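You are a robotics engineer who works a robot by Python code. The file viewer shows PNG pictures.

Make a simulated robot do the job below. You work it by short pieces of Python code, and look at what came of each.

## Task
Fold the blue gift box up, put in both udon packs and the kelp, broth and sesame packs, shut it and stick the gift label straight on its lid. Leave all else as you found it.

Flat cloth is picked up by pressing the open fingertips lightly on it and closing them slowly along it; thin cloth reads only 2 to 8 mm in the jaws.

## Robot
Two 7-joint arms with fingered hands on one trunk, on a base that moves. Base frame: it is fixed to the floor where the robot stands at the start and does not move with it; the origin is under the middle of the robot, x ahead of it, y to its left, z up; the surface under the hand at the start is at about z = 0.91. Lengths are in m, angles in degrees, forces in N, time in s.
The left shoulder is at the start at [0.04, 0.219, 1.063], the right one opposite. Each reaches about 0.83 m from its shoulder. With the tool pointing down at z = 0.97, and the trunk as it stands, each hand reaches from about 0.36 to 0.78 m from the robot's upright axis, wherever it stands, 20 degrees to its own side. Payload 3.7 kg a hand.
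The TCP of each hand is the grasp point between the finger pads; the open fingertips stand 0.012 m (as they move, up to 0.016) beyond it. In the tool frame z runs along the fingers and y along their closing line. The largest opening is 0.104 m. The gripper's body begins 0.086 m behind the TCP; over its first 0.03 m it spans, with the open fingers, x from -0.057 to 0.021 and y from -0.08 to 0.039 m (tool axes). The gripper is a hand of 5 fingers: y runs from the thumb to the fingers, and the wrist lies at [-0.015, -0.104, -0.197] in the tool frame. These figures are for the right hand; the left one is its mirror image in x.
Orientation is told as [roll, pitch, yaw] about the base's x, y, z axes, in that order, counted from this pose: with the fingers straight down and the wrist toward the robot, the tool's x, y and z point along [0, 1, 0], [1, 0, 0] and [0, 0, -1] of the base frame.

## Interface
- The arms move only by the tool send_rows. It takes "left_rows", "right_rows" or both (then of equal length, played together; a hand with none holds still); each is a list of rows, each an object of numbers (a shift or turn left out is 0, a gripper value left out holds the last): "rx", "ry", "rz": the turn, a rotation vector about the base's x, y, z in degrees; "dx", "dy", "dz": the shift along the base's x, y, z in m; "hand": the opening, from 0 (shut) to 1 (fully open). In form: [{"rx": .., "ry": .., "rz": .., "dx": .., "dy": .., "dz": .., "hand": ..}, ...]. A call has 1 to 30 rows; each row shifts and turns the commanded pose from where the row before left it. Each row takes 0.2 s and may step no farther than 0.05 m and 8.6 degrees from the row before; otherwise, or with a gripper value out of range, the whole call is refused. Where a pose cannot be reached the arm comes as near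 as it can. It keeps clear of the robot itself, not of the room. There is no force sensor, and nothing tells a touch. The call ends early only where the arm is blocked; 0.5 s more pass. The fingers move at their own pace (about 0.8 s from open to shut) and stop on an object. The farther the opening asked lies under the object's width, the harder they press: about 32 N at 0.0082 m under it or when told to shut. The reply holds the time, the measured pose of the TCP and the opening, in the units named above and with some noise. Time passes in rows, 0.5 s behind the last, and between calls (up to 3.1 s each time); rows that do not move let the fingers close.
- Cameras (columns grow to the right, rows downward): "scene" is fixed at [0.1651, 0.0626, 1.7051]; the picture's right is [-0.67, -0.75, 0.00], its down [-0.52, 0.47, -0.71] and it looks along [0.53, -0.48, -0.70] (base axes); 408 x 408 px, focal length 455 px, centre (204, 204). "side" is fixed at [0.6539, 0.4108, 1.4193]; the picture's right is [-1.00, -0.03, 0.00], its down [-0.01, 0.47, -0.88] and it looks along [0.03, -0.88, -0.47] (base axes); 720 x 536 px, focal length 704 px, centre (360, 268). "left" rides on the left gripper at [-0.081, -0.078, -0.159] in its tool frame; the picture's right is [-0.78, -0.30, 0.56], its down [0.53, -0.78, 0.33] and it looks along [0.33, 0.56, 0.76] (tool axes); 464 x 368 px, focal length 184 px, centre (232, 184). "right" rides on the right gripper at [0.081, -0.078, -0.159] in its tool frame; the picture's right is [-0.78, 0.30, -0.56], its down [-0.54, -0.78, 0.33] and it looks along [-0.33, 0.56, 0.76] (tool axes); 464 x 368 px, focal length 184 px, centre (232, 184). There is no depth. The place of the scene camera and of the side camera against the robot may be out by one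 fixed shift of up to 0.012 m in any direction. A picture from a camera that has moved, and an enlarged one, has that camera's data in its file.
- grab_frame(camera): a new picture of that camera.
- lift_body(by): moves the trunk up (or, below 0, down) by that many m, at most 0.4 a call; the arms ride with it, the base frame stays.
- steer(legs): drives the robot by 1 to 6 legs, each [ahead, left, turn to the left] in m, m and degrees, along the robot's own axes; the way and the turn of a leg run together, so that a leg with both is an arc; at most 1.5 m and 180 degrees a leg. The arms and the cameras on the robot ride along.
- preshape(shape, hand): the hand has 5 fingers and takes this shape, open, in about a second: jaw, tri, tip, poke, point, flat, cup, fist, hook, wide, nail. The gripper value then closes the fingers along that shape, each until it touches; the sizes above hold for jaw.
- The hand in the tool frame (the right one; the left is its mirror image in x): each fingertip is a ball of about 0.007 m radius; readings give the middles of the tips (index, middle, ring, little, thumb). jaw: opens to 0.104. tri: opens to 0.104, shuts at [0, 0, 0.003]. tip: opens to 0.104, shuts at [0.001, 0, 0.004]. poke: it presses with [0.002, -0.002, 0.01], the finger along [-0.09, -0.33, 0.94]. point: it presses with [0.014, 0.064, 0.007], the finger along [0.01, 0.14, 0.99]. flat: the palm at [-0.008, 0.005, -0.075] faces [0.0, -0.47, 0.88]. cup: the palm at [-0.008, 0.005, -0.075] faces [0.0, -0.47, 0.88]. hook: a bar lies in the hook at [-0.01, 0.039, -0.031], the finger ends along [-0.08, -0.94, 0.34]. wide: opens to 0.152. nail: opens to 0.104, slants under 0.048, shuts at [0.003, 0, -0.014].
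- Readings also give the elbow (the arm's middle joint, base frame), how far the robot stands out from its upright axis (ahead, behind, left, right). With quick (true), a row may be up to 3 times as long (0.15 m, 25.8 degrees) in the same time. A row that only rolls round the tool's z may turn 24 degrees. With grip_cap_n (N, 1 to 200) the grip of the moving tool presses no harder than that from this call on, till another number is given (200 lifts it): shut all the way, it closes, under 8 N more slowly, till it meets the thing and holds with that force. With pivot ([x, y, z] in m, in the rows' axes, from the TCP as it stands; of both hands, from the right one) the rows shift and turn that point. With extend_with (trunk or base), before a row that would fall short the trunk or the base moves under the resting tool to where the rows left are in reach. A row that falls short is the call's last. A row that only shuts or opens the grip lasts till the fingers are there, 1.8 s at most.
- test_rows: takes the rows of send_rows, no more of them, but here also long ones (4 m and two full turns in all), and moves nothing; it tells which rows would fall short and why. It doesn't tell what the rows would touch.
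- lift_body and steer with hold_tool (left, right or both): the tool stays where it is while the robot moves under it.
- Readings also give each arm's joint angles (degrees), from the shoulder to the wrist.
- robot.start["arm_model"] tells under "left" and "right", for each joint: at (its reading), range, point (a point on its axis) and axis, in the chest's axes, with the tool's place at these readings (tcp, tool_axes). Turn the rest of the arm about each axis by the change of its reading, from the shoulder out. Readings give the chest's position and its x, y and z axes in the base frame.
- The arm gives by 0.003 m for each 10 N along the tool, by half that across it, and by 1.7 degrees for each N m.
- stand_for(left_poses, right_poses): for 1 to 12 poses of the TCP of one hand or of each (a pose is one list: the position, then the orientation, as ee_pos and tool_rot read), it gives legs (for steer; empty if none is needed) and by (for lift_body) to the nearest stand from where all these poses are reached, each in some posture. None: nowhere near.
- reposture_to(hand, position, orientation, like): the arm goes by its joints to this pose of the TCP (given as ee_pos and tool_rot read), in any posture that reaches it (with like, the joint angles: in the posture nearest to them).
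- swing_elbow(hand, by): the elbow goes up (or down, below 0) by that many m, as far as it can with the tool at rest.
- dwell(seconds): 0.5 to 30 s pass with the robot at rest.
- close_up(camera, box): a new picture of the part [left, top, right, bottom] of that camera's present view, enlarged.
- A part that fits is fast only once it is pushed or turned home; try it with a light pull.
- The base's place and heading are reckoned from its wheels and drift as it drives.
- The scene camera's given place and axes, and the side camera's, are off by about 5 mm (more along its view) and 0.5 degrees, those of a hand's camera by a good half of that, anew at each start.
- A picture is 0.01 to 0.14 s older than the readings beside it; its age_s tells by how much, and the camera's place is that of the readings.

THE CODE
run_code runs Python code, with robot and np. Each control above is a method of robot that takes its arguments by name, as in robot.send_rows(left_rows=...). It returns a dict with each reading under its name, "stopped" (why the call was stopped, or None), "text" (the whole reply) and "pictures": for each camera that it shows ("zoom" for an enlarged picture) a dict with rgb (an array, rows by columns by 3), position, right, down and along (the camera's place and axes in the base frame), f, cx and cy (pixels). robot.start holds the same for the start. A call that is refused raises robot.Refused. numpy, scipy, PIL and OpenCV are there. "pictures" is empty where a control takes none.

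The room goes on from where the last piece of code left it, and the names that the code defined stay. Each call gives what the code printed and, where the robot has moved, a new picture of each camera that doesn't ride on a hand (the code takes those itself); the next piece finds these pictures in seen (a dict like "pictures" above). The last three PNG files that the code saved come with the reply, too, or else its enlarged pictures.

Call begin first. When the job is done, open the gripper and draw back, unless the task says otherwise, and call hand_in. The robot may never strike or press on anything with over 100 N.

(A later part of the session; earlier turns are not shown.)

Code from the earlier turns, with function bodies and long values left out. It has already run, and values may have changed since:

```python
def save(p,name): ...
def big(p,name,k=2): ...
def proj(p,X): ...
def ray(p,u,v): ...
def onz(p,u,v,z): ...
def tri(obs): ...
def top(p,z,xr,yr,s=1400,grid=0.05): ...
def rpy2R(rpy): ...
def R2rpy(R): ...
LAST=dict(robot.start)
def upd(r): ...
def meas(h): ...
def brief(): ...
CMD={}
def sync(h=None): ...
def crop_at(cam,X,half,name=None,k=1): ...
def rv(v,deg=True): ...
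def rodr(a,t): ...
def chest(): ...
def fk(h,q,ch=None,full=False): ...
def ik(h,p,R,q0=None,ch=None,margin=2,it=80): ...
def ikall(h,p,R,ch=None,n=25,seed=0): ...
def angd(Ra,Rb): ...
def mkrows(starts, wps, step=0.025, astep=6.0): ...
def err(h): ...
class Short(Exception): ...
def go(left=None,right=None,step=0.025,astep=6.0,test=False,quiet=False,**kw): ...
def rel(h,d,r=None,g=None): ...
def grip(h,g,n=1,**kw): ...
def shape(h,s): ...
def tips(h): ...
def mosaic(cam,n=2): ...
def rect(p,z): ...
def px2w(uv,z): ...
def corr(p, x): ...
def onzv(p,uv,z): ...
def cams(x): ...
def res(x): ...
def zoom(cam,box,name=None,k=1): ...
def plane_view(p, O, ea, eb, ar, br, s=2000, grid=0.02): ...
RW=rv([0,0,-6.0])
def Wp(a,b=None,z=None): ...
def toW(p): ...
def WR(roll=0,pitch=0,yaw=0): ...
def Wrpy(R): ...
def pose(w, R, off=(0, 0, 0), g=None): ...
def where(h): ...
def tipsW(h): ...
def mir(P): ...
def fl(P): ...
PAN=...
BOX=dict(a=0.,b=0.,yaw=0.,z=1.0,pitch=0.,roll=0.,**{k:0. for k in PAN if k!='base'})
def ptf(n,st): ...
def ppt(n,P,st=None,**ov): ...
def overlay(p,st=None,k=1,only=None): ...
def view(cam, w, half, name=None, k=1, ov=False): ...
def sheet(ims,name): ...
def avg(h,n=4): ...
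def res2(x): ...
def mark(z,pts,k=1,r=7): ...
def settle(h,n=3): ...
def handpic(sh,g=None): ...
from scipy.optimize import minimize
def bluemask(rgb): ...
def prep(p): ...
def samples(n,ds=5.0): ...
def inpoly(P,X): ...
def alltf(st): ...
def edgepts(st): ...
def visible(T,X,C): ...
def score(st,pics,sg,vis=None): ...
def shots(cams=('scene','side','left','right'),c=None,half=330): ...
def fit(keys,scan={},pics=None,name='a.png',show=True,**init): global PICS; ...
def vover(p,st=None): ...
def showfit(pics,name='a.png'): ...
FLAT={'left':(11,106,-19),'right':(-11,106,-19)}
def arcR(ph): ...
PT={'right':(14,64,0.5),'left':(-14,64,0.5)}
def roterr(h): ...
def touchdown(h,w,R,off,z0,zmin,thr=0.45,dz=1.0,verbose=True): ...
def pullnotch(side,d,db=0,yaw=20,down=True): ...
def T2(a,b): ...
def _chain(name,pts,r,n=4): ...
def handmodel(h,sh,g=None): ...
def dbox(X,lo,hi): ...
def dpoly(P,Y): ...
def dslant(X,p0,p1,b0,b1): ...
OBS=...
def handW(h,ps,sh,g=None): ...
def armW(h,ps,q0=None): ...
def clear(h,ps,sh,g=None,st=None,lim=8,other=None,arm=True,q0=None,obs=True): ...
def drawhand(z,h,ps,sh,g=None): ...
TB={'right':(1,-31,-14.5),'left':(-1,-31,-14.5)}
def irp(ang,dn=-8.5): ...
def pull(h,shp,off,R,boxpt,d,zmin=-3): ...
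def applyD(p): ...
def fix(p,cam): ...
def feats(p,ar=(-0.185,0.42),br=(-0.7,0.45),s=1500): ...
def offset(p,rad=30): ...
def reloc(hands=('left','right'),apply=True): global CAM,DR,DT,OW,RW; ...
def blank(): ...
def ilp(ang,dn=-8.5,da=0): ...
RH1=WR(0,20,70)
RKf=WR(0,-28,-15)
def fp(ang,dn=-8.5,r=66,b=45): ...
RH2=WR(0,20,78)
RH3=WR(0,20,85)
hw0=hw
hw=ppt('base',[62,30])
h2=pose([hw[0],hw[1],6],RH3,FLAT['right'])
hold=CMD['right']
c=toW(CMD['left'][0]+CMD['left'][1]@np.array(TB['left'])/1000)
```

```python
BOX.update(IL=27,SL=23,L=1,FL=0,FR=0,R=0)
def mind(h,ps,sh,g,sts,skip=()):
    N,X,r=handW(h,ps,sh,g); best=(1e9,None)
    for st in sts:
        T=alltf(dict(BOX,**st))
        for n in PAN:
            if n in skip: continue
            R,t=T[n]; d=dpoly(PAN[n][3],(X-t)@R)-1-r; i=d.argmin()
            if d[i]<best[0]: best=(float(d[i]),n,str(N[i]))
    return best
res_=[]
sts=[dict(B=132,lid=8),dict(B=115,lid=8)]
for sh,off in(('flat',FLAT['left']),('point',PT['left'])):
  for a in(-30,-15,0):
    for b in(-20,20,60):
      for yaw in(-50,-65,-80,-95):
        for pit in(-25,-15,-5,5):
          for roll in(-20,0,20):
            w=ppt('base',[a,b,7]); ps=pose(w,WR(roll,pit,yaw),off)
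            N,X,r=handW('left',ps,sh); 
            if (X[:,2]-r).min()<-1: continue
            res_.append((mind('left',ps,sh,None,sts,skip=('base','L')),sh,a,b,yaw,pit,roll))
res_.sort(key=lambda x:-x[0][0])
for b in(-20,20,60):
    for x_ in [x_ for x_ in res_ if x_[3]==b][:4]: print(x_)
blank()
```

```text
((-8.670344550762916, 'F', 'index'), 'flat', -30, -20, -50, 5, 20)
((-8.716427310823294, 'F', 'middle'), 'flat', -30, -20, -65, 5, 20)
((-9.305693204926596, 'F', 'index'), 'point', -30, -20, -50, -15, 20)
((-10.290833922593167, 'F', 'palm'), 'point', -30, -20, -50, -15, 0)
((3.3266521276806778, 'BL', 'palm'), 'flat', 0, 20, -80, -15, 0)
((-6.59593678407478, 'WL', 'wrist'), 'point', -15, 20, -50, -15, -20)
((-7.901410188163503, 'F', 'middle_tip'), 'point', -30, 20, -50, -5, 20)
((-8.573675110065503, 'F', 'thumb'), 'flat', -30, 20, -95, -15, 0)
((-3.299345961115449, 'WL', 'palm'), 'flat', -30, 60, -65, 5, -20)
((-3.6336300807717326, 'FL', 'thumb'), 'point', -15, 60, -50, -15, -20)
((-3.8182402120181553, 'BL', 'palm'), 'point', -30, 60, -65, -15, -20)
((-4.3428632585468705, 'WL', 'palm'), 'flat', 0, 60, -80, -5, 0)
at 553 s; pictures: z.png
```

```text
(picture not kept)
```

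```python
go(right=pose([-120,-200,150],WR(0,5,50),FLAT['right']),left=pose([-270,200,150],WR(0,-10,-30),TB['left']))
shape('left','point')
r=upd(robot.steer(legs=[[0.14,0.0,0]])); upd(robot.dwell(seconds=1)); sync(); print(toW(chest()[0]))
reloc(); settle('left'); settle('right')
fit(['a','b','yaw','F'],show=False)
def bpose(ang,r=92,b=-85,dn=-8.5,pit=None,yaw=88,st=None,lead=0):
    st=dict(BOX,B=ang,**(st or {})); Rp,t=ptf('B',st)
    if pit is None: pit=np.interp(ang,[10,50],[-31,-44])
    R=RW@Rp@rv([0,-lead,0])@rpy2R([0,pit,yaw])
    return pose(Rp@np.array([76+r,b,dn])+t,R,FLAT['right'])
q=None
for ang in (12,20,30,45,60,75,90,105,120,135):
    ps=bpose(ang); o=ikall('right',ps[0],ps[1],n=12)
    print(ang,Wrpy(ps[1]),[(round(m),np.round(q_).astype(int).tolist()) for m,q_ in o[:2]],clear('right',ps,'flat',None,dict(B=ang),lim=2,q0=o[0][1] if o else None))
where('right');blank()
```

```text
left [ 0.3909 -0.1797  1.0519] [0.2, -10.1, -36.0] err [-2.  -2.4 -0. ] [ 0.1 -0.2  0. ] w 0.0445
right [ 0.3881 -0.6395  1.0521] [-0.2, 5.0, 44.0] err [-0.3 -0.7  1. ] [-0.1 -0.1 -0. ] w 0.0002
[-590.33290834  -13.09274695  248.39938127]
left n 9297 scale 1.0039 dz 1.1 shift [1.8 0.2] rot -0.11 at [ 87. -77.]
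right n 13051 scale 0.9979 dz -0.6 shift [1. 0.] rot -0.07 at [  79. -295.]
W correction [1.8 0.3 0. ] -0.11 deg
BOX {'a': -142.0, 'b': -31.9, 'yaw': -0.7, 'F': 94.2, 'SL': 23, 'IL': 27, 'SR': 24.1, 'IR': 30.7}
12 [-14.1 -31.3  94.7] [] {'IK': 9, 'B': ('index', -4), 'BR': ('index', -9), 'lid': ('middle', -4), 'WR': ('ring', -9), 'counter': ('thumb', -9), 'packs': ('cam', -22)}
20 [-23.9 -32.6 100.6] [] {'IK': 2, 'B': ('index', -3), 'BR': ('index', -9), 'lid': ('middle', -3), 'WR': ('middle', -7), 'counter': ('cam', -20), 'packs': ('cam', -24)}
30 [-36.5 -32.8 108.8] [] {'IK': 2, 'B': ('index', -1), 'BR': ('palm', -5), 'lid': ('middle', -2), 'WR': ('middle', -4), 'counter': ('cam', -35), 'packs': ('wrist_tip', -23)}
45 [-54.4 -29.7 121.1] [] {'IK': 3, 'B': ('index_tip', 1), 'BR': ('index', 2), 'lid': ('middle', 0), 'WR': ('middle', 0), 'counter': ('cam', -37), 'cabinet': ('cam', 9), 'packs': ('wrist_tip', -28)}
60 [-68.6 -21.7 128.6] [(24, [63, 24, -48, 26, -39, 85, 20]), (16, [59, 19, -15, 26, 110, -91, -156])] {'B': ('index_tip', 2), 'lid': ('middle_tip', 1), 'WR': ('middle', 1), 'counter': ('cam', -37), 'cabinet': ('cam', 9), 'packs': ('wrist_tip', -18)}
75 [-80.4 -11.8 132. ] [(30, [82, 34, -117, 43, 26, 76, -12]), (23, [51, 18, -3, 43, -77, 92, 20])] {'B': ('index_tip', 2), 'lid': ('middle_tip', 0), 'WR': ('middle', 1), 'counter': ('cam', -43), 'packs': ('cam', -18)}
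90 [-91.4  -1.4 133.3] [(35, [82, 41, -112, 55, 23, 72, -27]), (25, [45, 19, -1, 55, -74, 90, 11])] {'B': ('index_tip', 2), 'lid': ('middle_tip', 1), 'WR': ('middle', 1), 'counter': ('cam', -36), 'packs': ('cam', -18)}
105 [-102.3    8.9  132.6] [(40, [81, 47, -107, 64, 20, 68, -42]), (25, [40, 19, 1, 65, -71, 90, 1])] {'B': ('index_tip', 2), 'lid': ('middle_tip', 1), 'WR': ('middle', 1), 'counter': ('cam', -27), 'packs': ('cam', -21)}
120 [-113.7   19.   129.8] [(45, [78, 52, -102, 72, 17, 67, -57]), (25, [35, 20, 3, 72, -68, 90, -11])] {'B': ('index_tip', 2), 'lid': ('middle_tip', 1), 'WR': ('middle', 1), 'IR': ('palm', -4), 'counter': ('cam', -18), 'packs': ('cam', -30)}
135 [-126.7   28.3  124.6] [(49, [73, 55, -97, 78, 14, 66, -72]), (25, [30, 20, 4, 78, -66, 90, -25])] {'B': ('index_tip', 2), 'lid': ('middle_tip', 0), 'WR': ('middle', 1), 'IR': ('palm', -11), 'counter': ('cam', -9), 'packs': ('cam', -26)}
right W [ -64.  -276.6  139.1] [-0.3  5.1 50.1] err [0. 0. 0.] [0. 0. 0.] q [89.8, 54.4, -71.3, 87.0, 98.3, -77.9, -17.6] w 0.0002
at 563 s; pictures: scene, side, z.png
```

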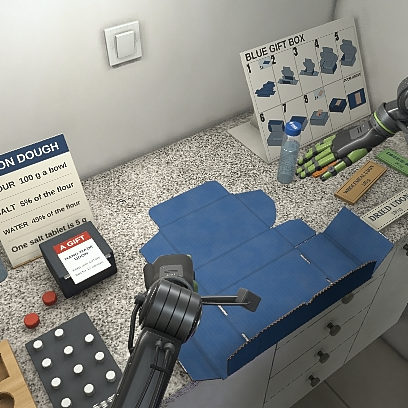

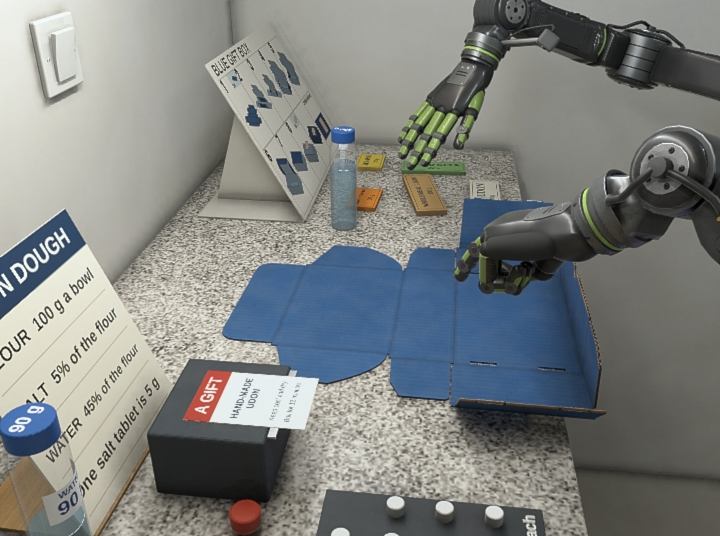

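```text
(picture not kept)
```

```python
def qbest(h,ps,ch=None):
    o=ikall(h,ps[0],ps[1],ch=ch,n=8); return o[0] if o else (None,None)
# palm push, thumb up
def ppose(ang,r=85,b=-80,lag=20,yaw=90,up=0,off=FLAT['right'],st=None):
    st=dict(BOX,B=ang,**(st or {})); Rp,t=ptf('B',st); Rb,_=ptf('base',st)
    R=RW@Rb@rv([-up,0,0])@rv([0,-(ang-lag),0])@rv([0,0,yaw-90])@rv([0,180,0])@rpy2R([0,-41,90])
    return pose(Rp@np.array([76+r,b,-8.0])+t,R,off)
c,C=chest(); ch2=(c+RW@np.array([0.06,0,0]),C)
for ang in (30,45,60,90,120,135):
  for up in (12,):
    ps=ppose(ang,up=up,lag=np.interp(ang,[30,90,135],[15,20,35])); m,q=qbest('right',ps,ch2)
    print(ang,up,Wrpy(ps[1]),m and round(m),q is not None and np.round(q).tolist(),clear('right',ps,'flat',None,dict(B=ang),lim=2,arm=False))
print('point')
def sidep(ang,roll,pit=-25,yaw=90,r=72,b=-95):
    return pose(ppt('B',[76+r,b,-8],B=ang),RW@rv([0,roll,0])@rpy2R([0,pit,yaw]),PT['right'])
for ang,roll in((35,50),(45,45),(60,32),(75,18),(90,5),(110,0),(135,0)):
    ps=sidep(ang,roll); m,q=qbest('right',ps,ch2)
    print(ang,Wrpy(ps[1]),m and round(m),q is not None and np.round(q).tolist(),clear('right',ps,'point',None,dict(B=ang),lim=2,arm=False))
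print('hook')
HK={'right':(8,32,-17),'left':(-8,32,-17)}
def hookp(ang,pit,lid=None,yaw=20,roll=0,wb=(266,-152),wf=None):
    st=dict(B=ang,lid=min(ang*0.6,20) if lid is None else lid,WR=min(ang*0.4,14) if wf is None else wf)
    return pose(ppt('WR',[wb[0],wb[1],-8],**st),WR(roll,pit,yaw),HK['right']),st
for ang,pit in((8,0),(20,-10),(40,-25),(60,-40),(75,-45),(90,-50)):
    ps,st=hookp(ang,pit); m,q=qbest('right',ps)
    print(ang,np.round(toW(ps[0])),m and round(m),q is not None and np.round(q).tolist(),clear('right',ps,'hook',None,st,lim=4,q0=q))
blank()
```

```text
30 12 [156.3  51.   73.7] 39 [72.0, 46.0, -88.0, 63.0, -3.0, 76.0, -121.0] {'B': ('ring_tip', -7), 'BR': ('ring', -3), 'lid': ('middle', -6), 'WR': ('index', -9)}
45 12 [137.4  46.   62.3] 40 [71.0, 49.0, -85.0, 69.0, -6.0, 75.0, -131.0] {'B': ('ring_tip', -7), 'BR': ('ring', -4), 'lid': ('middle', -5), 'WR': ('index', -10)}
60 12 [121.7  39.1  54.5] 31 [70.0, 53.0, -81.0, 75.0, -10.0, 75.0, -141.0] {'B': ('ring_tip', -7), 'BR': ('ring', -5), 'lid': ('middle', -3), 'WR': ('thumb', -9)}
90 12 [97.2 22.1 47.6] 16 [31.0, 31.0, -7.0, 88.0, 119.0, -99.0, 47.0] {'B': ('ring', -8), 'BR': ('ring', -8), 'lid': ('ring', -3), 'WR': ('thumb', -8)}
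120 12 [82.1  9.  47.7] 19 [23.0, 36.0, -6.0, 98.0, 120.0, -96.0, 27.0] {'B': ('ring', -8), 'BR': ('ring', -8), 'lid': ('ring', -4), 'WR': ('ring', -3)}
135 12 [74.6  2.6 49. ] 17 [18.0, 35.0, -3.0, 101.0, 117.0, -98.0, 17.0] {'B': ('ring', -8), 'BR': ('ring', -8), 'lid': ('ring', -4), 'WR': ('ring', -3), 'IR': ('palm', -11)}
point
35 [ 52.7 -15.8  70.3] None False {'B': ('index', 0), 'BR': ('thumb', -5), 'lid': ('index', -1), 'WR': ('palm', -5), 'counter': ('little', -6), 'bottle': ('wrist', -2)}
45 [ 47.8 -17.4  71.8] None False {'B': ('index_tip', 0), 'BR': ('thumb', -5), 'lid': ('index', 0), 'WR': ('thumb_tip', -1), 'bottle': ('wrist', 7)}
60 [ 34.6 -21.   76.1] 20 [70.0, 33.0, -67.0, 45.0, 136.0, -95.0, -61.0] {'B': ('index_tip', 0), 'BR': ('thumb', -5), 'lid': ('index', 0), 'WR': ('thumb_tip', -1)}
75 [ 19.7 -23.7  81.8] 27 [61.0, 39.0, -51.0, 64.0, 125.0, -88.0, -61.0] {'B': ('index_tip', 0), 'BR': ('thumb', -5), 'lid': ('index', 0), 'WR': ('thumb_tip', -1)}
90 [  5.5 -24.9  87.7] 2 [42.0, 16.0, 3.0, 79.0, 82.0, -113.0, -59.0] {'B': ('index_tip', 0), 'BR': ('thumb', -5), 'lid': ('index', 1), 'WR': ('thumb_tip', -1)}
110 [  0. -25.  90.] 2 [108.0, -17.0, 131.0, 89.0, -83.0, -113.0, -153.0] {'B': ('index_tip', 0), 'BR': ('thumb', -3), 'lid': ('index', 2), 'WR': ('thumb_tip', 2)}
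135 [  0. -25.  90.] 3 [108.0, -18.0, 131.0, 96.0, -84.0, -112.0, -159.0] {'B': ('index_tip', 0), 'BR': ('thumb', 0), 'lid': ('index_tip', 2)}
hook
8 [  92. -206.   14.] 41 [64.0, 18.0, -34.0, 57.0, 43.0, -72.0, -4.0] {'WR': ('index', -4), 'bottle': ('palm', 13)}
20 [  77. -205.   63.] 43 [58.0, 23.0, -29.0, 75.0, 42.0, -72.0, 1.0] {'WR': ('index', -2)}
40 [  28. -202.  121.] 43 [46.0, 26.0, -18.0, 100.0, 38.0, -72.0, 6.0] {'WR': ('index_tip', 0)}
60 [ -22. -198.  146.] 26 [30.0, 14.0, 0.0, 118.0, 31.0, -71.0, -5.0] {'WR': ('index_tip', 0)}
75 [ -68. -197.  153.] 15 [23.0, 7.0, 7.0, 129.0, 31.0, -73.0, -10.0] {'WR': ('index_tip', 0)}
90 [-113. -195.  148.] 5 [15.0, -6.0, 16.0, 139.0, -146.0, 75.0, 156.0] {'WR': ('index_tip', 0)}
at 563 s; pictures: z.png
```

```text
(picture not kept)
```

```python
def seesaw(th,sagB=-7,sagl=-3,base=None):
    b0=base or BOX; e=-185-b0['a']; t=np.radians(th)
    return dict(a=-185-e*np.cos(t),z=1-e*np.sin(t),pitch=-th,B=sagB,lid=sagl)
def palmR(psi,up,yaw): return RW@rv([0,0,yaw-90])@rv([-up,0,0])@rv([0,-psi,0])@rv([0,180,0])@rpy2R([0,-41,90])
def touchB(ang,psi,up,yaw,r,b,st0=None):
    # move the hand along the wall's normal till a finger touches wall or lid
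    st=dict(BOX,**(st0 or {})); st['B']=ang; R=palmR(psi,up,yaw); dn=-30.
    for _ in range(4):
        ps=pose(ppt('B',[76+r,b,dn],st),R,FLAT['right']); N,X,rr=handW('right',ps,'flat'); d=1e9
        for n in('B','lid'):
            Rp,t=ptf(n,st); d=min(d,(dpoly(PAN[n][3],(X-t)@Rp)-1-rr).min())
        dn+=d
    return pose(ppt('B',[76+r,b,dn],st),R,FLAT['right']),dn
c,C=chest(); CH2=(c+RW@np.array([0.05,0,0]),C)
def armclear(h,ps,q0,ch):
    q,e=ik(h,ps[0],ps[1],q0,ch); pts=toW(fk(h,q,ch,True)[2]); o=_chain('fore',[pts[3],pts[5]],[55,42]); X=np.array([a[0+1] for a in o]); r=np.array([a[2] for a in o])
    return q,e,np.round(pts[3]),{n:round(float((f(X)-r).min())) for n,f in OBS.items() if (f(X)-r).min()<40}
q=np.array([72,46,-88,63,-3,76,-100.])
st=seesaw(15)
for b in(-260,-200,-140,-100,-80):
    ps=pose([15,b-32,9],palmR(-6,12,84),FLAT['right']); q,e,el,oc=armclear('right',ps,q,CH2)
    print('ins',b,round(e*1e3),np.round(q),el,oc,clear('right',ps,'flat',None,st,lim=6,arm=False))
PATH=[(12,-6,12,84,85,-80),(25,8,11,85,85,-80),(40,22,11,87,85,-75),(60,38,12,90,85,-65),(80,52,14,92,85,-55),(100,62,20,93,85,-45),(120,66,26,93,85,-35),(135,68,30,92,85,-30)]
for a in PATH:
    ps,dn=touchB(*a); q,e,el,oc=armclear('right',ps,q,CH2)
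    print(a[0],round(dn),round(e*1e3),np.round(q),el,oc,clear('right',ps,'flat',None,dict(B=a[0]),lim=3,arm=False))
blank()
```

```text
ins -260 2 [  70.   35.  -87.    8.   -0.  111. -103.] [-253. -402.  157.] {'counter': 29, 'packs': 12} {'counter': ('middle_tip', 2), 'packs': ('index', -7)}
ins -200 0 [  69.   47.  -87.   41.   -0.   89. -103.] [-290. -451.  166.] {'counter': 28, 'packs': 11} {'counter': ('middle_tip', 2), 'packs': ('palm', 4)}
ins -140 0 [  68.   48.  -87.   55.    0.   76. -103.] [-294. -454.  166.] {'counter': 28, 'packs': 11} {'BR': ('little', -4), 'counter': ('middle_tip', 2)}
ins -100 0 [  68.   46.  -87.   61.    0.   69. -104.] [-290. -450.  164.] {'counter': 28, 'packs': 11} {'B': ('little_tip', 6), 'BR': ('little', -9), 'WR': ('thumb', 6), 'counter': ('middle_tip', 2)}
ins -80 0 [  68.   46.  -87.   63.    0.   66. -104.] [-287. -446.  163.] {'counter': 28, 'packs': 11} {'B': ('little', -1), 'BR': ('palm', -11), 'WR': ('thumb', -2), 'counter': ('middle_tip', 2)}
12 -38 0 [  66.   42.  -87.   55.    0.   70. -106.] [-277. -429.  148.] {'counter': 1, 'packs': -16} {'B': ('little', 0), 'BR': ('little', -9), 'counter': ('middle_tip', -26), 'packs': ('wrist_tip', -19)}
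25 -36 0 [  67.   42.  -84.   56.   -2.   74. -117.] [-277. -431.  153.] {'counter': 18, 'packs': 1} {'B': ('little', 0), 'BR': ('little', -9), 'WR': ('thumb', 1), 'counter': ('middle_tip', -3), 'packs': ('wrist', -3)}
40 -36 0 [  68.   42.  -82.   58.   -6.   77. -127.] [-276. -433.  160.] {'packs': 24} {'B': ('little', 0), 'BR': ('little', -9), 'WR': ('thumb', -1), 'bottle': ('cam', 15)}
60 -36 0 [  70.   44.  -81.   63.  -11.   79. -137.] [-278. -440.  171.] {} {'B': ('little', 0), 'BR': ('little', -5), 'WR': ('thumb', 2), 'bottle': ('cam', 12)}
80 -35 0 [  72.   47.  -80.   72.  -16.   77. -146.] [-288. -454.  182.] {} {'B': ('little_tip', 0), 'BR': ('little', 0)}
100 -36 0 [  76.   51.  -80.   83.  -22.   73. -147.] [-299. -469.  200.] {} {'B': ('little_tip', 0), 'lid': ('little', 3)}
120 -36 0 [  79.   55.  -82.   94.  -28.   68. -143.] [-312. -482.  216.] {} {'B': ('little_tip', 0), 'lid': ('little_tip', 0)}
135 -34 0 [  81.   58.  -84.  102.  -33.   63. -139.] [-323. -491.  224.] {} {'lid': ('little_tip', 0)}
at 563 s; pictures: z.png
```

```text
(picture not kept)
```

```python
HM={}
_hm=handmodel
def handmodel(h,sh,g=None):
    k=(h,sh,g)
    if k not in HM: HM[k]=_hm(h,sh,g)
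    return HM[k]
def costP(x,ang,nom,st0=None,info=False):
    ps,dn=touchB(ang,*x,st0=st0); N,X,r=handW('right',ps,'flat'); st=dict(BOX,**(st0 or {})); st['B']=ang; T=alltf(st); D={}
    for n in('B','lid','BR','WR','IR','R','T'):
        Y=(X-T[n][1])@T[n][0]; d=dpoly(PAN[n][3],Y)-1-r; i=d.argmin(); D[n]=(d[i],N[i],Y[i])
    O={n:(OBS[n](X)-r).min() for n in('counter','packs','bottle','card')}
    cn='B' if D['B'][0]<D['lid'][0] else 'lid'; rc=D[cn][2][0]-76; bc=D[cn][2][1]
    c=0.3*max(0,-D['BR'][0])**2+0.3*max(0,-D['WR'][0])**2+max(0,8-D['IR'][0])**2+max(0,6-D['R'][0])**2+2*max(0,3-O['counter'])**2+max(0,10-O['packs'])**2+0.5*max(0,35-O['bottle'])**2+0.05*max(0,60-rc)**2+0.05*max(0,rc-115)**2+0.2*max(0,-100-bc)**2
    c+=(((x-nom)/np.array([4,3,3,10,10]))**2).sum()
    if info: return ps,dict(c=round(c),con=(cn,str(D[cn][1]),round(rc),round(bc)),ear=round(D['BR'][0]),wing=round(D['WR'][0]),IR=round(D['IR'][0]),**{k:round(v) for k,v in O.items()})
    return c
PP={}
q=np.array([68,46,-87,63,0,66,-104.])
for a in [(22,3,11,80,105,-75),(32,15,10,81,100,-72),(45,28,10,84,100,-68),(60,40,12,86,100,-62),(80,54,14,89,100,-55),(100,63,20,91,100,-45),(120,67,26,91,95,-35),(136,69,30,90,92,-30)]:
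    nom=np.array(a[1:],float); r_=minimize(costP,nom,args=(a[0],nom),method='Powell',options=dict(maxiter=4,xtol=0.05))
    ps,inf=costP(r_.x,a[0],nom,info=True); q,e,el,oc=armclear('right',ps,q,CH2); PP[a[0]]=r_.x
    print(a[0],np.round(r_.x),inf,round(e*1e3),np.round(q),oc)
blank()
```

```text
22 [ 24.  13.  76. 109. -76.] {'c': 133, 'con': ('B', 'little', 61, -117), 'ear': -8, 'wing': -9, 'IR': 31, 'counter': 3, 'packs': 9, 'bottle': 33, 'card': 121} 0 [  66.   47.  -81.   68.   -6.   60. -129.] {'counter': 36, 'packs': 19}
32 [  11.   10.   77.  100. -106.] {'c': 70, 'con': ('B', 'ring', 81, -116), 'ear': -2, 'wing': -3, 'IR': 25, 'counter': 29, 'packs': 25, 'bottle': 65, 'card': 125} 0 [  66.   52.  -82.   70.   -1.   63. -119.] {'packs': 30}
45 [ 42.   8.  82. 101. -67.] {'c': 112, 'con': ('B', 'little', 60, -116), 'ear': -9, 'wing': -9, 'IR': 27, 'counter': 26, 'packs': 16, 'bottle': 36, 'card': 148} 0 [  65.   46.  -78.   67.   -8.   71. -144.] {'packs': 33}
60 [ 45.   3.  86. 110. -58.] {'c': 61, 'con': ('B', 'little', 73, -114), 'ear': -2, 'wing': -3, 'IR': 34, 'counter': 35, 'packs': 18, 'bottle': 32, 'card': 149} 0 [  65.   44.  -75.   64.   -6.   77. -147.] {'packs': 36}
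80 [ 49.  13.  88. 100. -55.] {'c': 8, 'con': ('B', 'little', 77, -105), 'ear': 2, 'wing': -2, 'IR': 55, 'counter': 65, 'packs': 78, 'bottle': 63, 'card': 187} 0 [  72.   50.  -79.   76.  -14.   72. -142.] {}
100 [ 63.  20.  91. 100. -45.] {'c': 0, 'con': ('lid', 'little_tip', 82, -92), 'ear': 12, 'wing': 2, 'IR': 77, 'counter': 76, 'packs': 118, 'bottle': 109, 'card': 237} 0 [  77.   53.  -79.   87.  -23.   70. -146.] {}
120 [ 67.  26.  91.  95. -35.] {'c': 0, 'con': ('lid', 'little_tip', 89, -84), 'ear': 23, 'wing': 8, 'IR': 92, 'counter': 75, 'packs': 141, 'bottle': 146, 'card': 278} 0 [  80.   57.  -81.   98.  -29.   65. -141.] {}
136 [ 69.  30.  90.  92. -30.] {'c': 0, 'con': ('lid', 'little_tip', 96, -81), 'ear': 31, 'wing': 13, 'IR': 97, 'counter': 67, 'packs': 147, 'bottle': 177, 'card': 309} 0 [  81.   60.  -83.  106.  -34.   60. -137.] {}
at 563 s; pictures: z.png
```

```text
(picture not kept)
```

```python
go(left=pose([-170,150,170],WR(0,-10,-60),PT['left']),right=pose([-150,-180,230],WR(0,-10,60),FLAT['right']))
r=upd(robot.steer(legs=[[0.05,0.0,0]])); upd(robot.dwell(seconds=1)); sync(); print(toW(chest()[0]))
reloc(); settle('left'); settle('right')
ps=pose([-110,-170,230],palmR(20,12,75),FLAT['right']); q,e=ik('right',ps[0],ps[1],[68,46,-87,63,0,66,-104.]); print(np.round(q),e,np.round(toW(fk('right',q,full=True)[2])))
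r=upd(robot.reposture_to(hand='right',position=ps[0].tolist(),orientation=R2rpy(ps[1]).tolist(),like=q.tolist())); settle('right'); where('right'); print(toW(LAST['right_elbow'])); blank()
```

```text
left [ 0.4496 -0.1564  1.0699] [0.1, -10.0, -66.2] err [ 0.4 -1.4 -0.3] [ 0.  -0.1 -0.1] w 0.0
right [ 0.3797 -0.6213  1.1018] [0.2, -9.9, 53.7] err [ 1.3  2.6 -1.9] [ 0.   0.2 -0.2] w 0.0002
[-543.84335847  -13.33601436  248.79938127]
left n 6227 scale 1.0028 dz 0.8 shift [-1.7 -0.3] rot 0.08 at [ 35. 168.]
right n 8784 scale 0.9986 dz -0.5 shift [ 0.1 -1.4] rot -0.05 at [  47. -336.]
W correction [-1. -1.  0.] 0.13 deg
[ 85.  83. -77. 110.  -4.  53. -99.] 7.264795561813523e-05 [[-506. -160.  250.]
 [-507. -229.  250.]
 [-496. -323.  249.]
 [-452. -542.  250.]
 [-361. -518.  263.]
 [-185. -429.  289.]
 [-174. -375.  289.]]
Traceback (most recent call last):
  File "code63", line 6, in <module>
    r=upd(robot.reposture_to(hand='right',position=ps[0].tolist(),orientation=R2rpy(ps[1]).tolist(),like=q.tolist())); settle('right'); where('right'); print(toW(LAST['right_elbow'])); blank()
          ~~~~~~~~~~~~~~~~~~^^^^^^^^^^^^^^^^^^^^^^^^^^^^^^^^^^^^^^^^^^^^^^^^^^^^^^^^^^^^^^^^^^^^^^^^^^^^^^^^^^^^^^^^
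Refused: it found no way there; nothing moved
at 571 s; pictures: scene, side, 917_zoom.png, 918_zoom.png, 919_zoom.png
```

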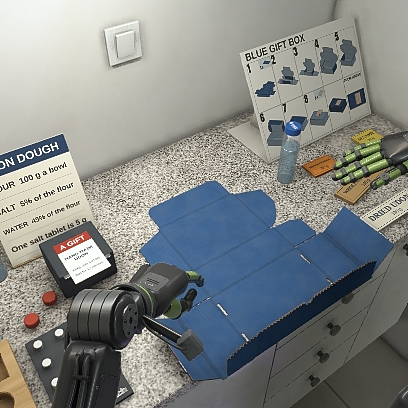

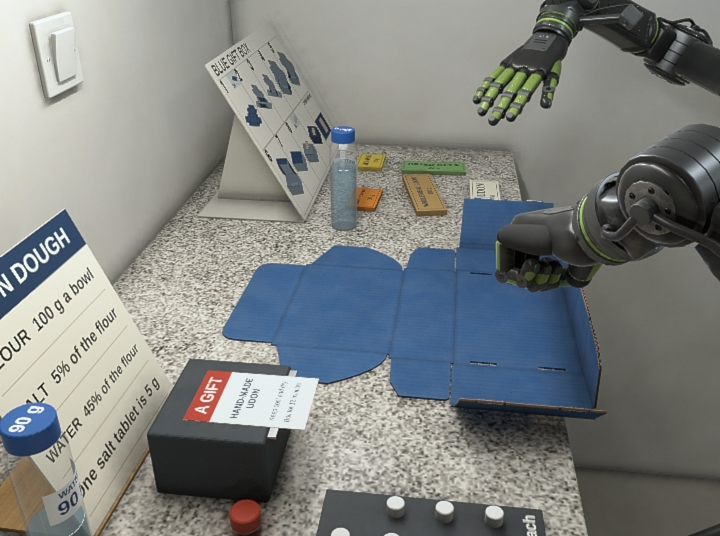

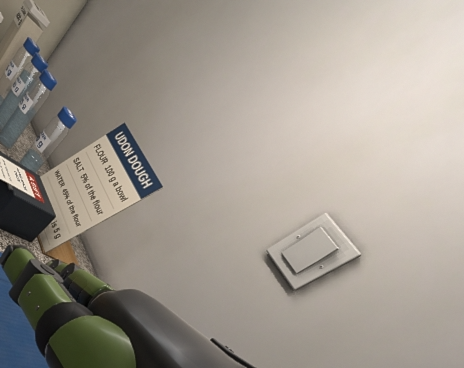

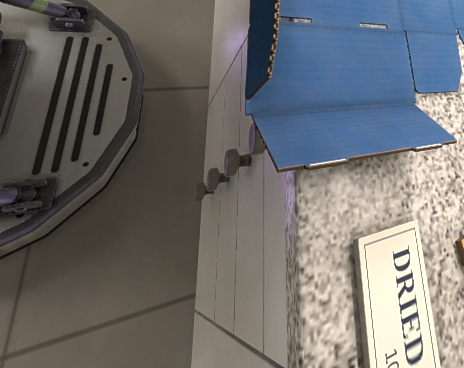

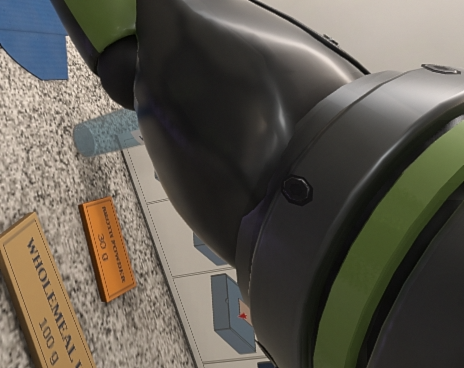

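```python
q0=np.array(LAST['right_joint angles']); print(q0,toW(LAST['right_elbow']))
def jcheck(h,qa,qb,sh,g=None,n=8,other=None):
    w=[]
    for t in np.linspace(0,1,n):
        q=qa+(qb-qa)*t; ps=fk(h,q); N,X,r=handW(h,ps,sh,g); w.append((round((X[:,2]-r).min()),clear(h,ps,sh,g,lim=30,q0=q,other=other)))
    return np.round(toW(ps[0])),min(x[0] for x in w),[x[1] for x in w if x[1]]
QS=[np.array(x,float) for x in([95,75,-77,98,55,-15,15],[92,78,-77,100,10,20,20],[88,80,-77,105,0,45,-40],q)]
qa=q0
for qb in QS: print(jcheck('right',qa,qb,'flat',other=(CMD['left'],'point'))); qa=qb
blank()
```

```text
[ 84.2  79.8 -58.9 118.3 117.1 -68.3 -19.4] [-435.05256007 -542.05434694  253.79938127]
(array([  71., -385.,  336.]), 223, [])
(array([  25., -320.,  368.]), 227, [])
(array([ -59., -244.,  347.]), 208, [])
(array([-140., -212.,  325.]), 219, [])
at 571 s; pictures: z.png
```

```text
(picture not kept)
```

```python
def toq(h,q):
    ps=fk(h,q); r=upd(robot.reposture_to(hand=h,position=ps[0].tolist(),orientation=R2rpy(ps[1]).tolist(),like=[float(x) for x in q])); sync(h); print(LAST[h+'_joint angles'],np.round(toW(LAST[h+'_elbow'])))
blank()
for qb in QS: toq('right',qb)
settle('right'); where('right')
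```

```text
[98.9, 75.3, -81.4, 98.8, 51.6, -14.8, 19.5] [-409. -533.  266.]
[98.8, 78.3, -83.9, 100.2, 12.3, 20.0, 18.7] [-427. -541.  262.]
[86.9, 80.3, -76.2, 105.7, 0.3, 44.7, -40.6] [-438. -540.  249.]
[78.1, 83.1, -70.0, 110.7, -5.6, 52.5, -98.9] [-451. -544.  249.]
right W [-139.2 -214.9  325.3] [149.1  49.3  54.7] err [0. 0. 0.] [0. 0. 0.] q [78.1, 83.1, -70.0, 110.7, -5.6, 52.5, -98.7] w 0.0002
at 580 s; pictures: scene, side, z.png
```

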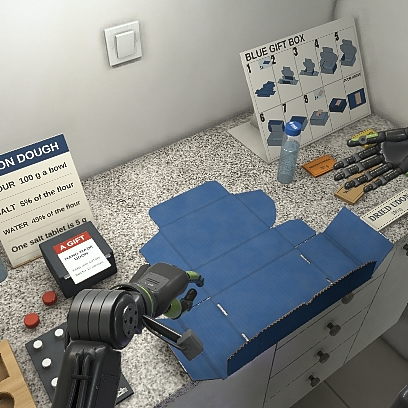

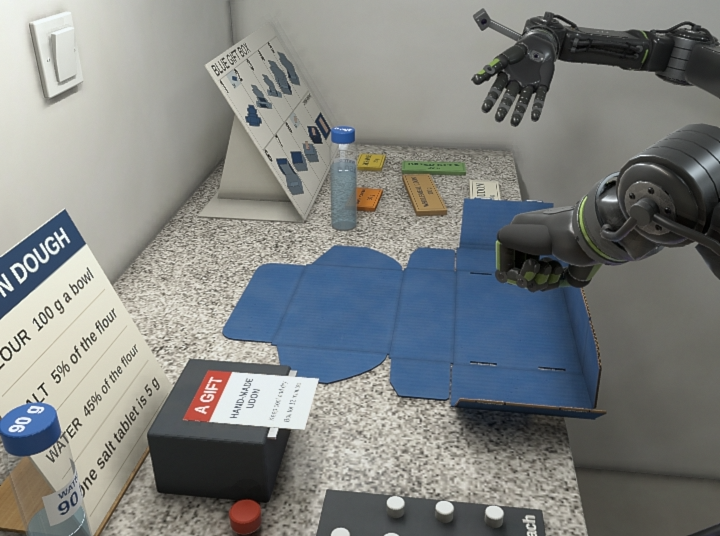

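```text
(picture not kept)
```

```python
RI=palmR(-4,13,78)
path=[pose([-20,-230,150],RI,FLAT['right']),pose([8,-238,60],RI,FLAT['right'])]
for p_ in path+[pose([8,-238,10],RI,FLAT['right'])]: print(clear('right',p_,'flat',lim=15))
go(right=path,test=True)
go(right=path); where('right'); print(toW(LAST['right_elbow']))
a=view('side',[0,-350,90],220); b=view('scene',[0,-350,90],220,k=1.3)
b['f']*=1.3;b['cx']*=1.3;b['cy']*=1.3
sheet([drawhand(a,'right',meas('right'),'flat'),drawhand(b,'right',meas('right'),'flat')],'a.png')
```

```text
{}
{}
{'counter': ('middle_tip', 3), 'packs': ('palm', 5)}
every row is in reach
right fingertips at the last pose, as now bent (base frame): [[0.615, -0.641, 0.974], [0.598, -0.623, 0.975], [0.574, -0.626, 0.976], [0.547, -0.64, 0.988], [0.631, -0.69, 0.99]]
right [ 0.5992 -0.6738  1.0659] [-173.4, 53.9, 76.9] err [ 0.4  0.3 -0.9] [-0.1  0.   0.4] w 0.0002
right W [  15.1 -287.3  155.1] [-173.4   53.9   82.8] err [ 0.4  0.3 -0.9] [-0.1  0.   0.4] q [72.4, 59.4, -84.7, 63.2, -1.1, 74.4, -99.2] w 0.0002
[-339.59010577 -496.21222855  193.59938127]
at 583 s; pictures: scene, side, a.png
```

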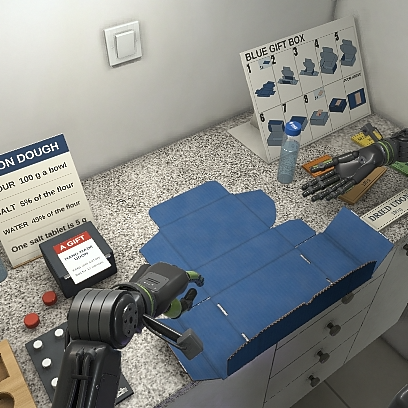

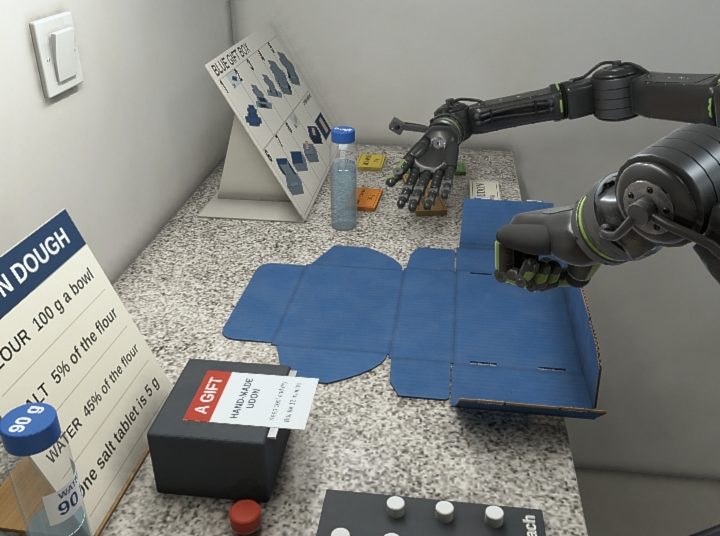

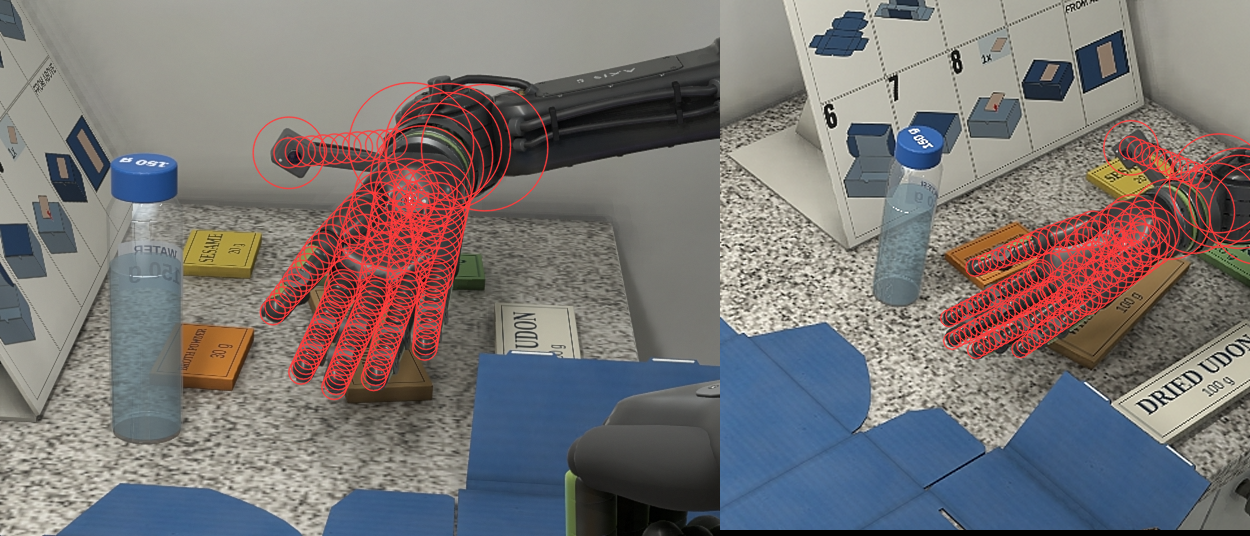

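```python
fit(['a','b','yaw','F'],show=False); FLATBOX=dict(BOX)
RS=RW@rv([0,15,0])@rpy2R([0,-10,-88]); sp=ppt('base',[-64,0]); print(sp)
for z in (60,8,0): print(clear('left',pose([sp[0],sp[1],z],RS,PT['left']),'point',lim=6))
go(left=[pose([sp[0]+25,sp[1],120],RS,PT['left']),pose([sp[0]+10,sp[1],50],RS,PT['left']),pose([sp[0]+2,sp[1],15],RS,PT['left'])],right=pose([8,-238,20],RI,FLAT['right']))
settle('left'); where('left')
for z in (7,4,2):
    go(left=pose([sp[0],sp[1],z],RS,PT['left']),step=0.003)
def ssfit(th0):
    P=shots(('scene','side')); best=max(((score(dict(BOX,**seesaw(th,sb,sl,base=FLATBOX)),P,2.5),th,sb,sl) for th in np.arange(max(0,th0-8),th0+9,1.) for sb,sl in((0,0),(-2,-1),(-4,-2),(-7,-3)) ))
    BOX.update(seesaw(*best[1:],base=FLATBOX)); fit(['a','b','yaw','z','pitch','B','lid'],pics=P,show=False); showfit(P)
ssfit(6)
```

```text
BOX {'a': -141.7, 'b': -31.9, 'yaw': -0.6, 'F': 94.1, 'SL': 23, 'IL': 27, 'SR': 24.1, 'IR': 30.7}
[-205.74193202  -31.20931463    1.        ]
{'F': ('thumb', -5)}
{'base': ('index_tip', -1), 'F': ('thumb', -3)}
{'base': ('index_tip', -7), 'F': ('thumb', -3)}
left [ 0.4227 -0.3326  0.9125] [-15.4, -9.4, -91.2] err [-0.6  1.5  0. ] [-0.3  0.2  0.2] w 0.0
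right [ 0.5982 -0.6747  1.0261] [-173.3, 53.9, 76.9] err [-0.6 -0.6 -0.7] [-0.   0.1  0.3] w 0.0002
left W [-195.6   33.5    1.8] [-15.4  -9.4 -85.3] err [-0.1 -0.   0. ] [0. 0. 0.] q [59.8, 46.1, -68.6, 112.6, 103.9, -60.2, -26.5] w 0.0
left [ 0.4228 -0.3345  0.9044] [-15.1, -9.0, -91.1] err [ 1.5 -0.7 -0.1] [ 0.1 -0.1  0.3] w 0.0
left [ 0.4226 -0.335   0.9034] [-15.1, -9.3, -91.1] err [ 1.3 -1.2  1.9] [-0.2 -0.1  0.3] w 0.0
left [ 0.4231 -0.335   0.9023] [-15.3, -9.5, -91.4] err [ 1.8 -1.2  2.8] [-0.4  0.1 -0. ] w 0.0
BOX {'a': -141.5, 'b': -32.6, 'yaw': -0.5, 'z': 1.9, 'pitch': -2.6, 'F': 94.1, 'B': -3.0, 'lid': -0.5, 'SL': 23, 'IL': 27, 'SR': 24.1, 'IR': 30.7}
at 590 s; pictures: scene, side, a.png
```

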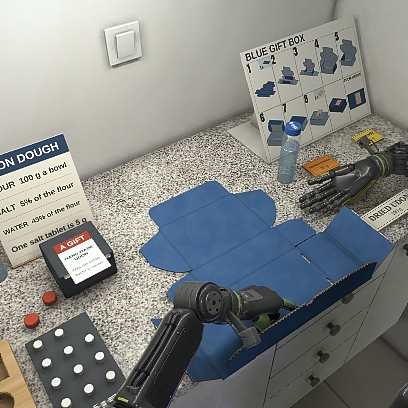

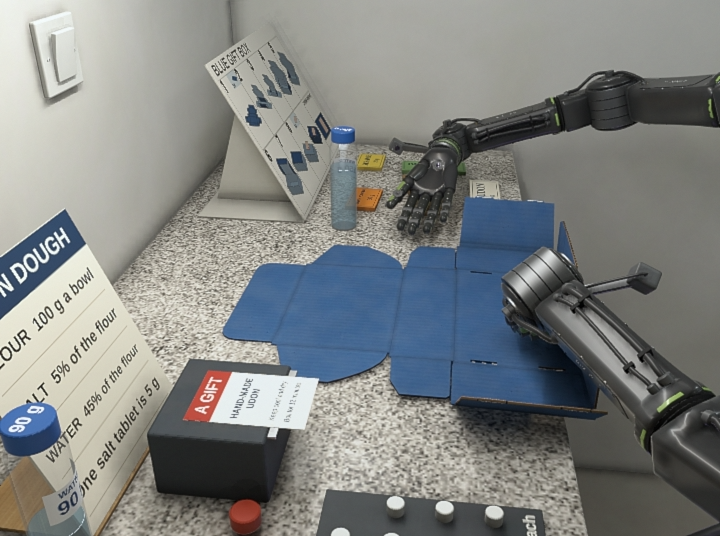

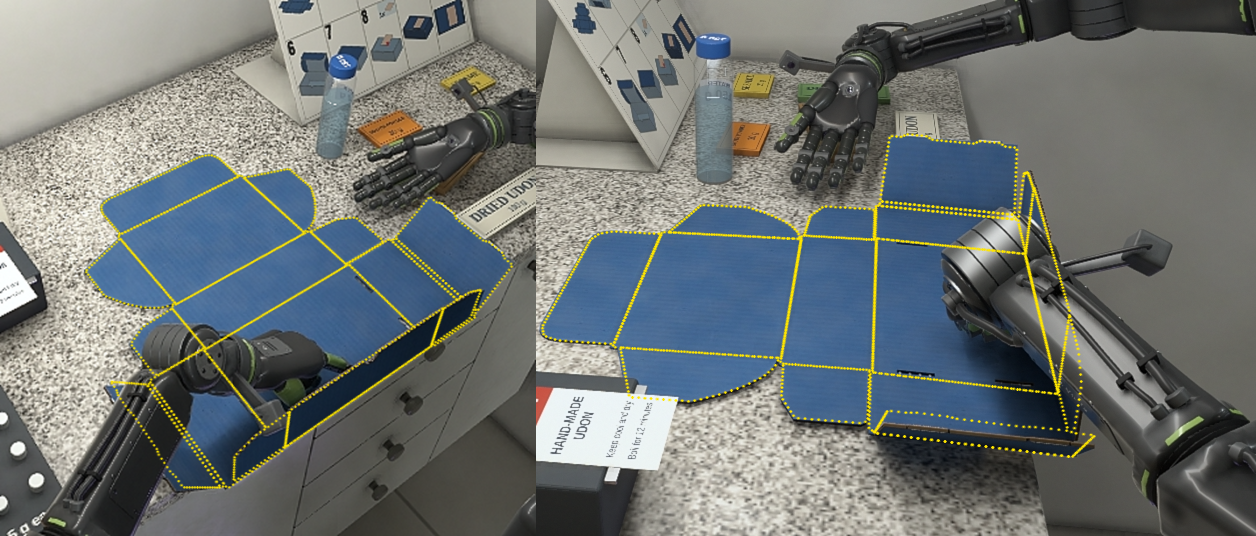

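```python
BOX['IL']=21; FLATBOX['IL']=21
for z in (0,-2,-4):
    go(left=pose([sp[0],sp[1],z],RS,PT['left']),step=0.003)
print(LAST['left_fingertips'][0],tipsW('left')[0])
ssfit(10)
```

```text
left [ 0.4221 -0.3364  0.9008] [-15.3, -9.6, -91.4] err [ 0.8 -2.6  3.3] [-0.5  0.1 -0. ] w 0.0
left [ 0.4227 -0.3351  0.8988] [-15.3, -9.7, -91.4] err [ 1.4 -1.3  3.3] [-0.6  0.1 -0. ] w 0.0
left [ 0.4235 -0.3352  0.899 ] [-15.2, -10.0, -91.6] err [ 2.2 -1.4  5.5] [-0.9  0.  -0.2] w 0.0
[-0.0138, 0.0631, -0.0013] [-203.07329514  -30.86386259    3.95528564]
BOX {'a': -143.1, 'b': -32.4, 'yaw': -0.6, 'z': 12.5, 'pitch': -15.4, 'F': 94.1, 'B': -2.9, 'lid': -1.2, 'SL': 23, 'IL': 21, 'SR': 24.1, 'IR': 30.7}
at 592 s; pictures: scene, side, a.png
```

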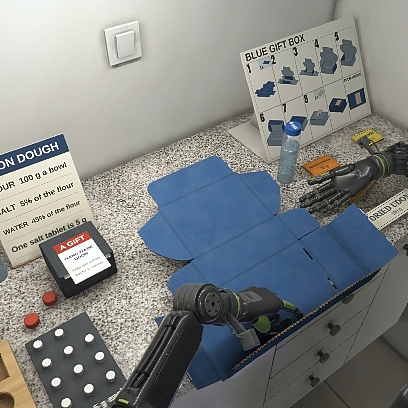

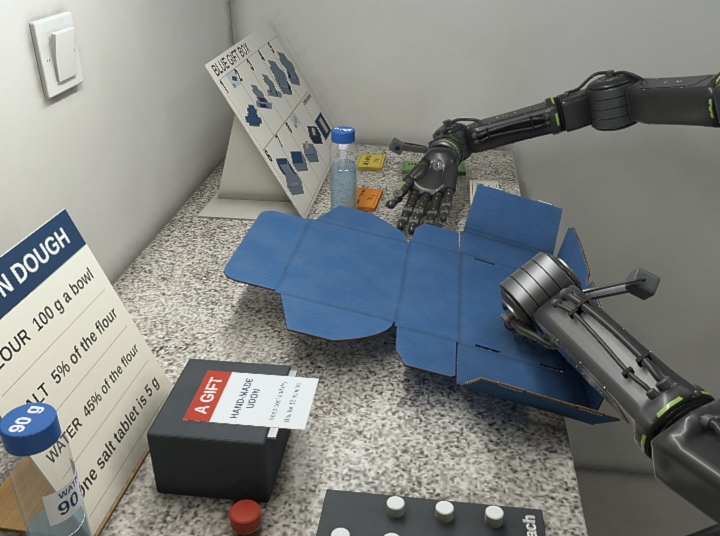

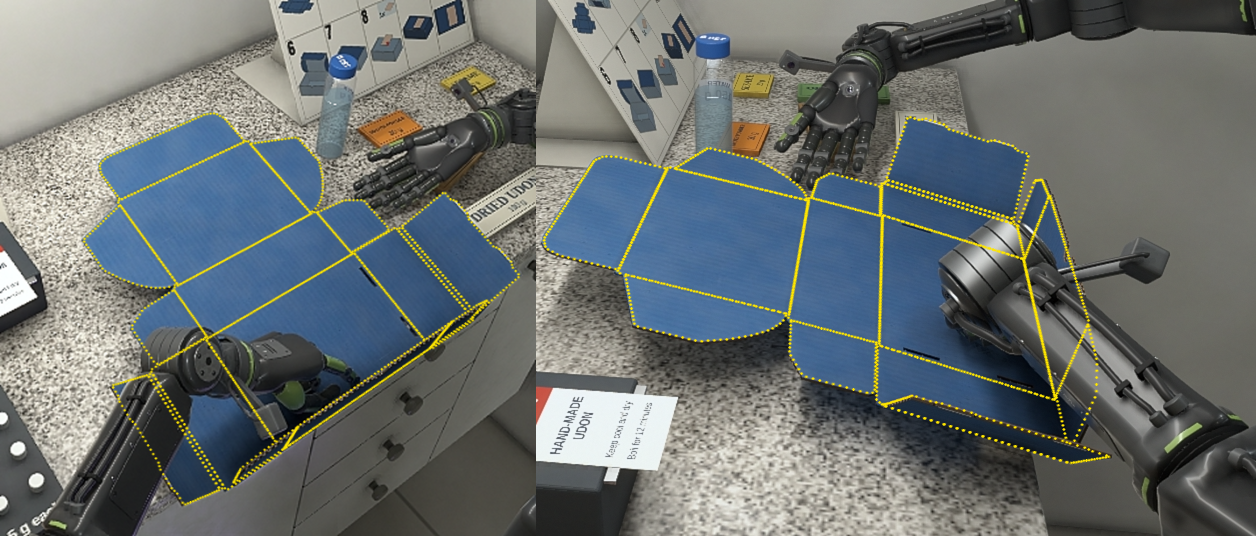

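```python
path=[pose([10,-238,16],RI,FLAT['right']),pose([22,-180,16],RI,FLAT['right']),pose([30,-140,17],RI,FLAT['right']),pose([36,-108,18],RI,FLAT['right'])]
for p_ in path: print(clear('right',p_,'flat',lim=10,other=(CMD['left'],'point')))
go(right=path,step=0.008); where('right'); print(np.round(tipsW('right')))
sheet([view('side',[30,-150,30],170)['im'],view('right',[30,-130,30],150)['im']],'a.png')
```

```text
{'counter': ('middle_tip', 9)}
{'BR': ('little', -5), 'counter': ('middle_tip', 9)}
{'B': ('little_tip', 7), 'BR': ('little', -8), 'counter': ('middle_tip', 10)}
{'B': ('little', -5), 'BR': ('palm', -9), 'lid': ('ring', 10), 'WR': ('thumb', -5)}
right [ 0.6404 -0.5476  1.0249] [-173.5, 53.9, 76.8] err [0.3 0.1 0.1] [-0.1 -0.1  0.4] w 0.0002
right W [  43.  -157.5  114.1] [-173.5   53.9   82.7] err [0.3 0.1 0.1] [-0.1 -0.1  0.4] q [67.4, 46.8, -83.7, 67.8, -2.0, 57.4, -103.7] w 0.0002
[[  56. -122.   22.]
 [  37. -106.   23.]
 [  12. -113.   24.]
 [ -13. -130.   36.]
 [  77. -170.   38.]]
at 597 s; pictures: scene, side, a.png
```

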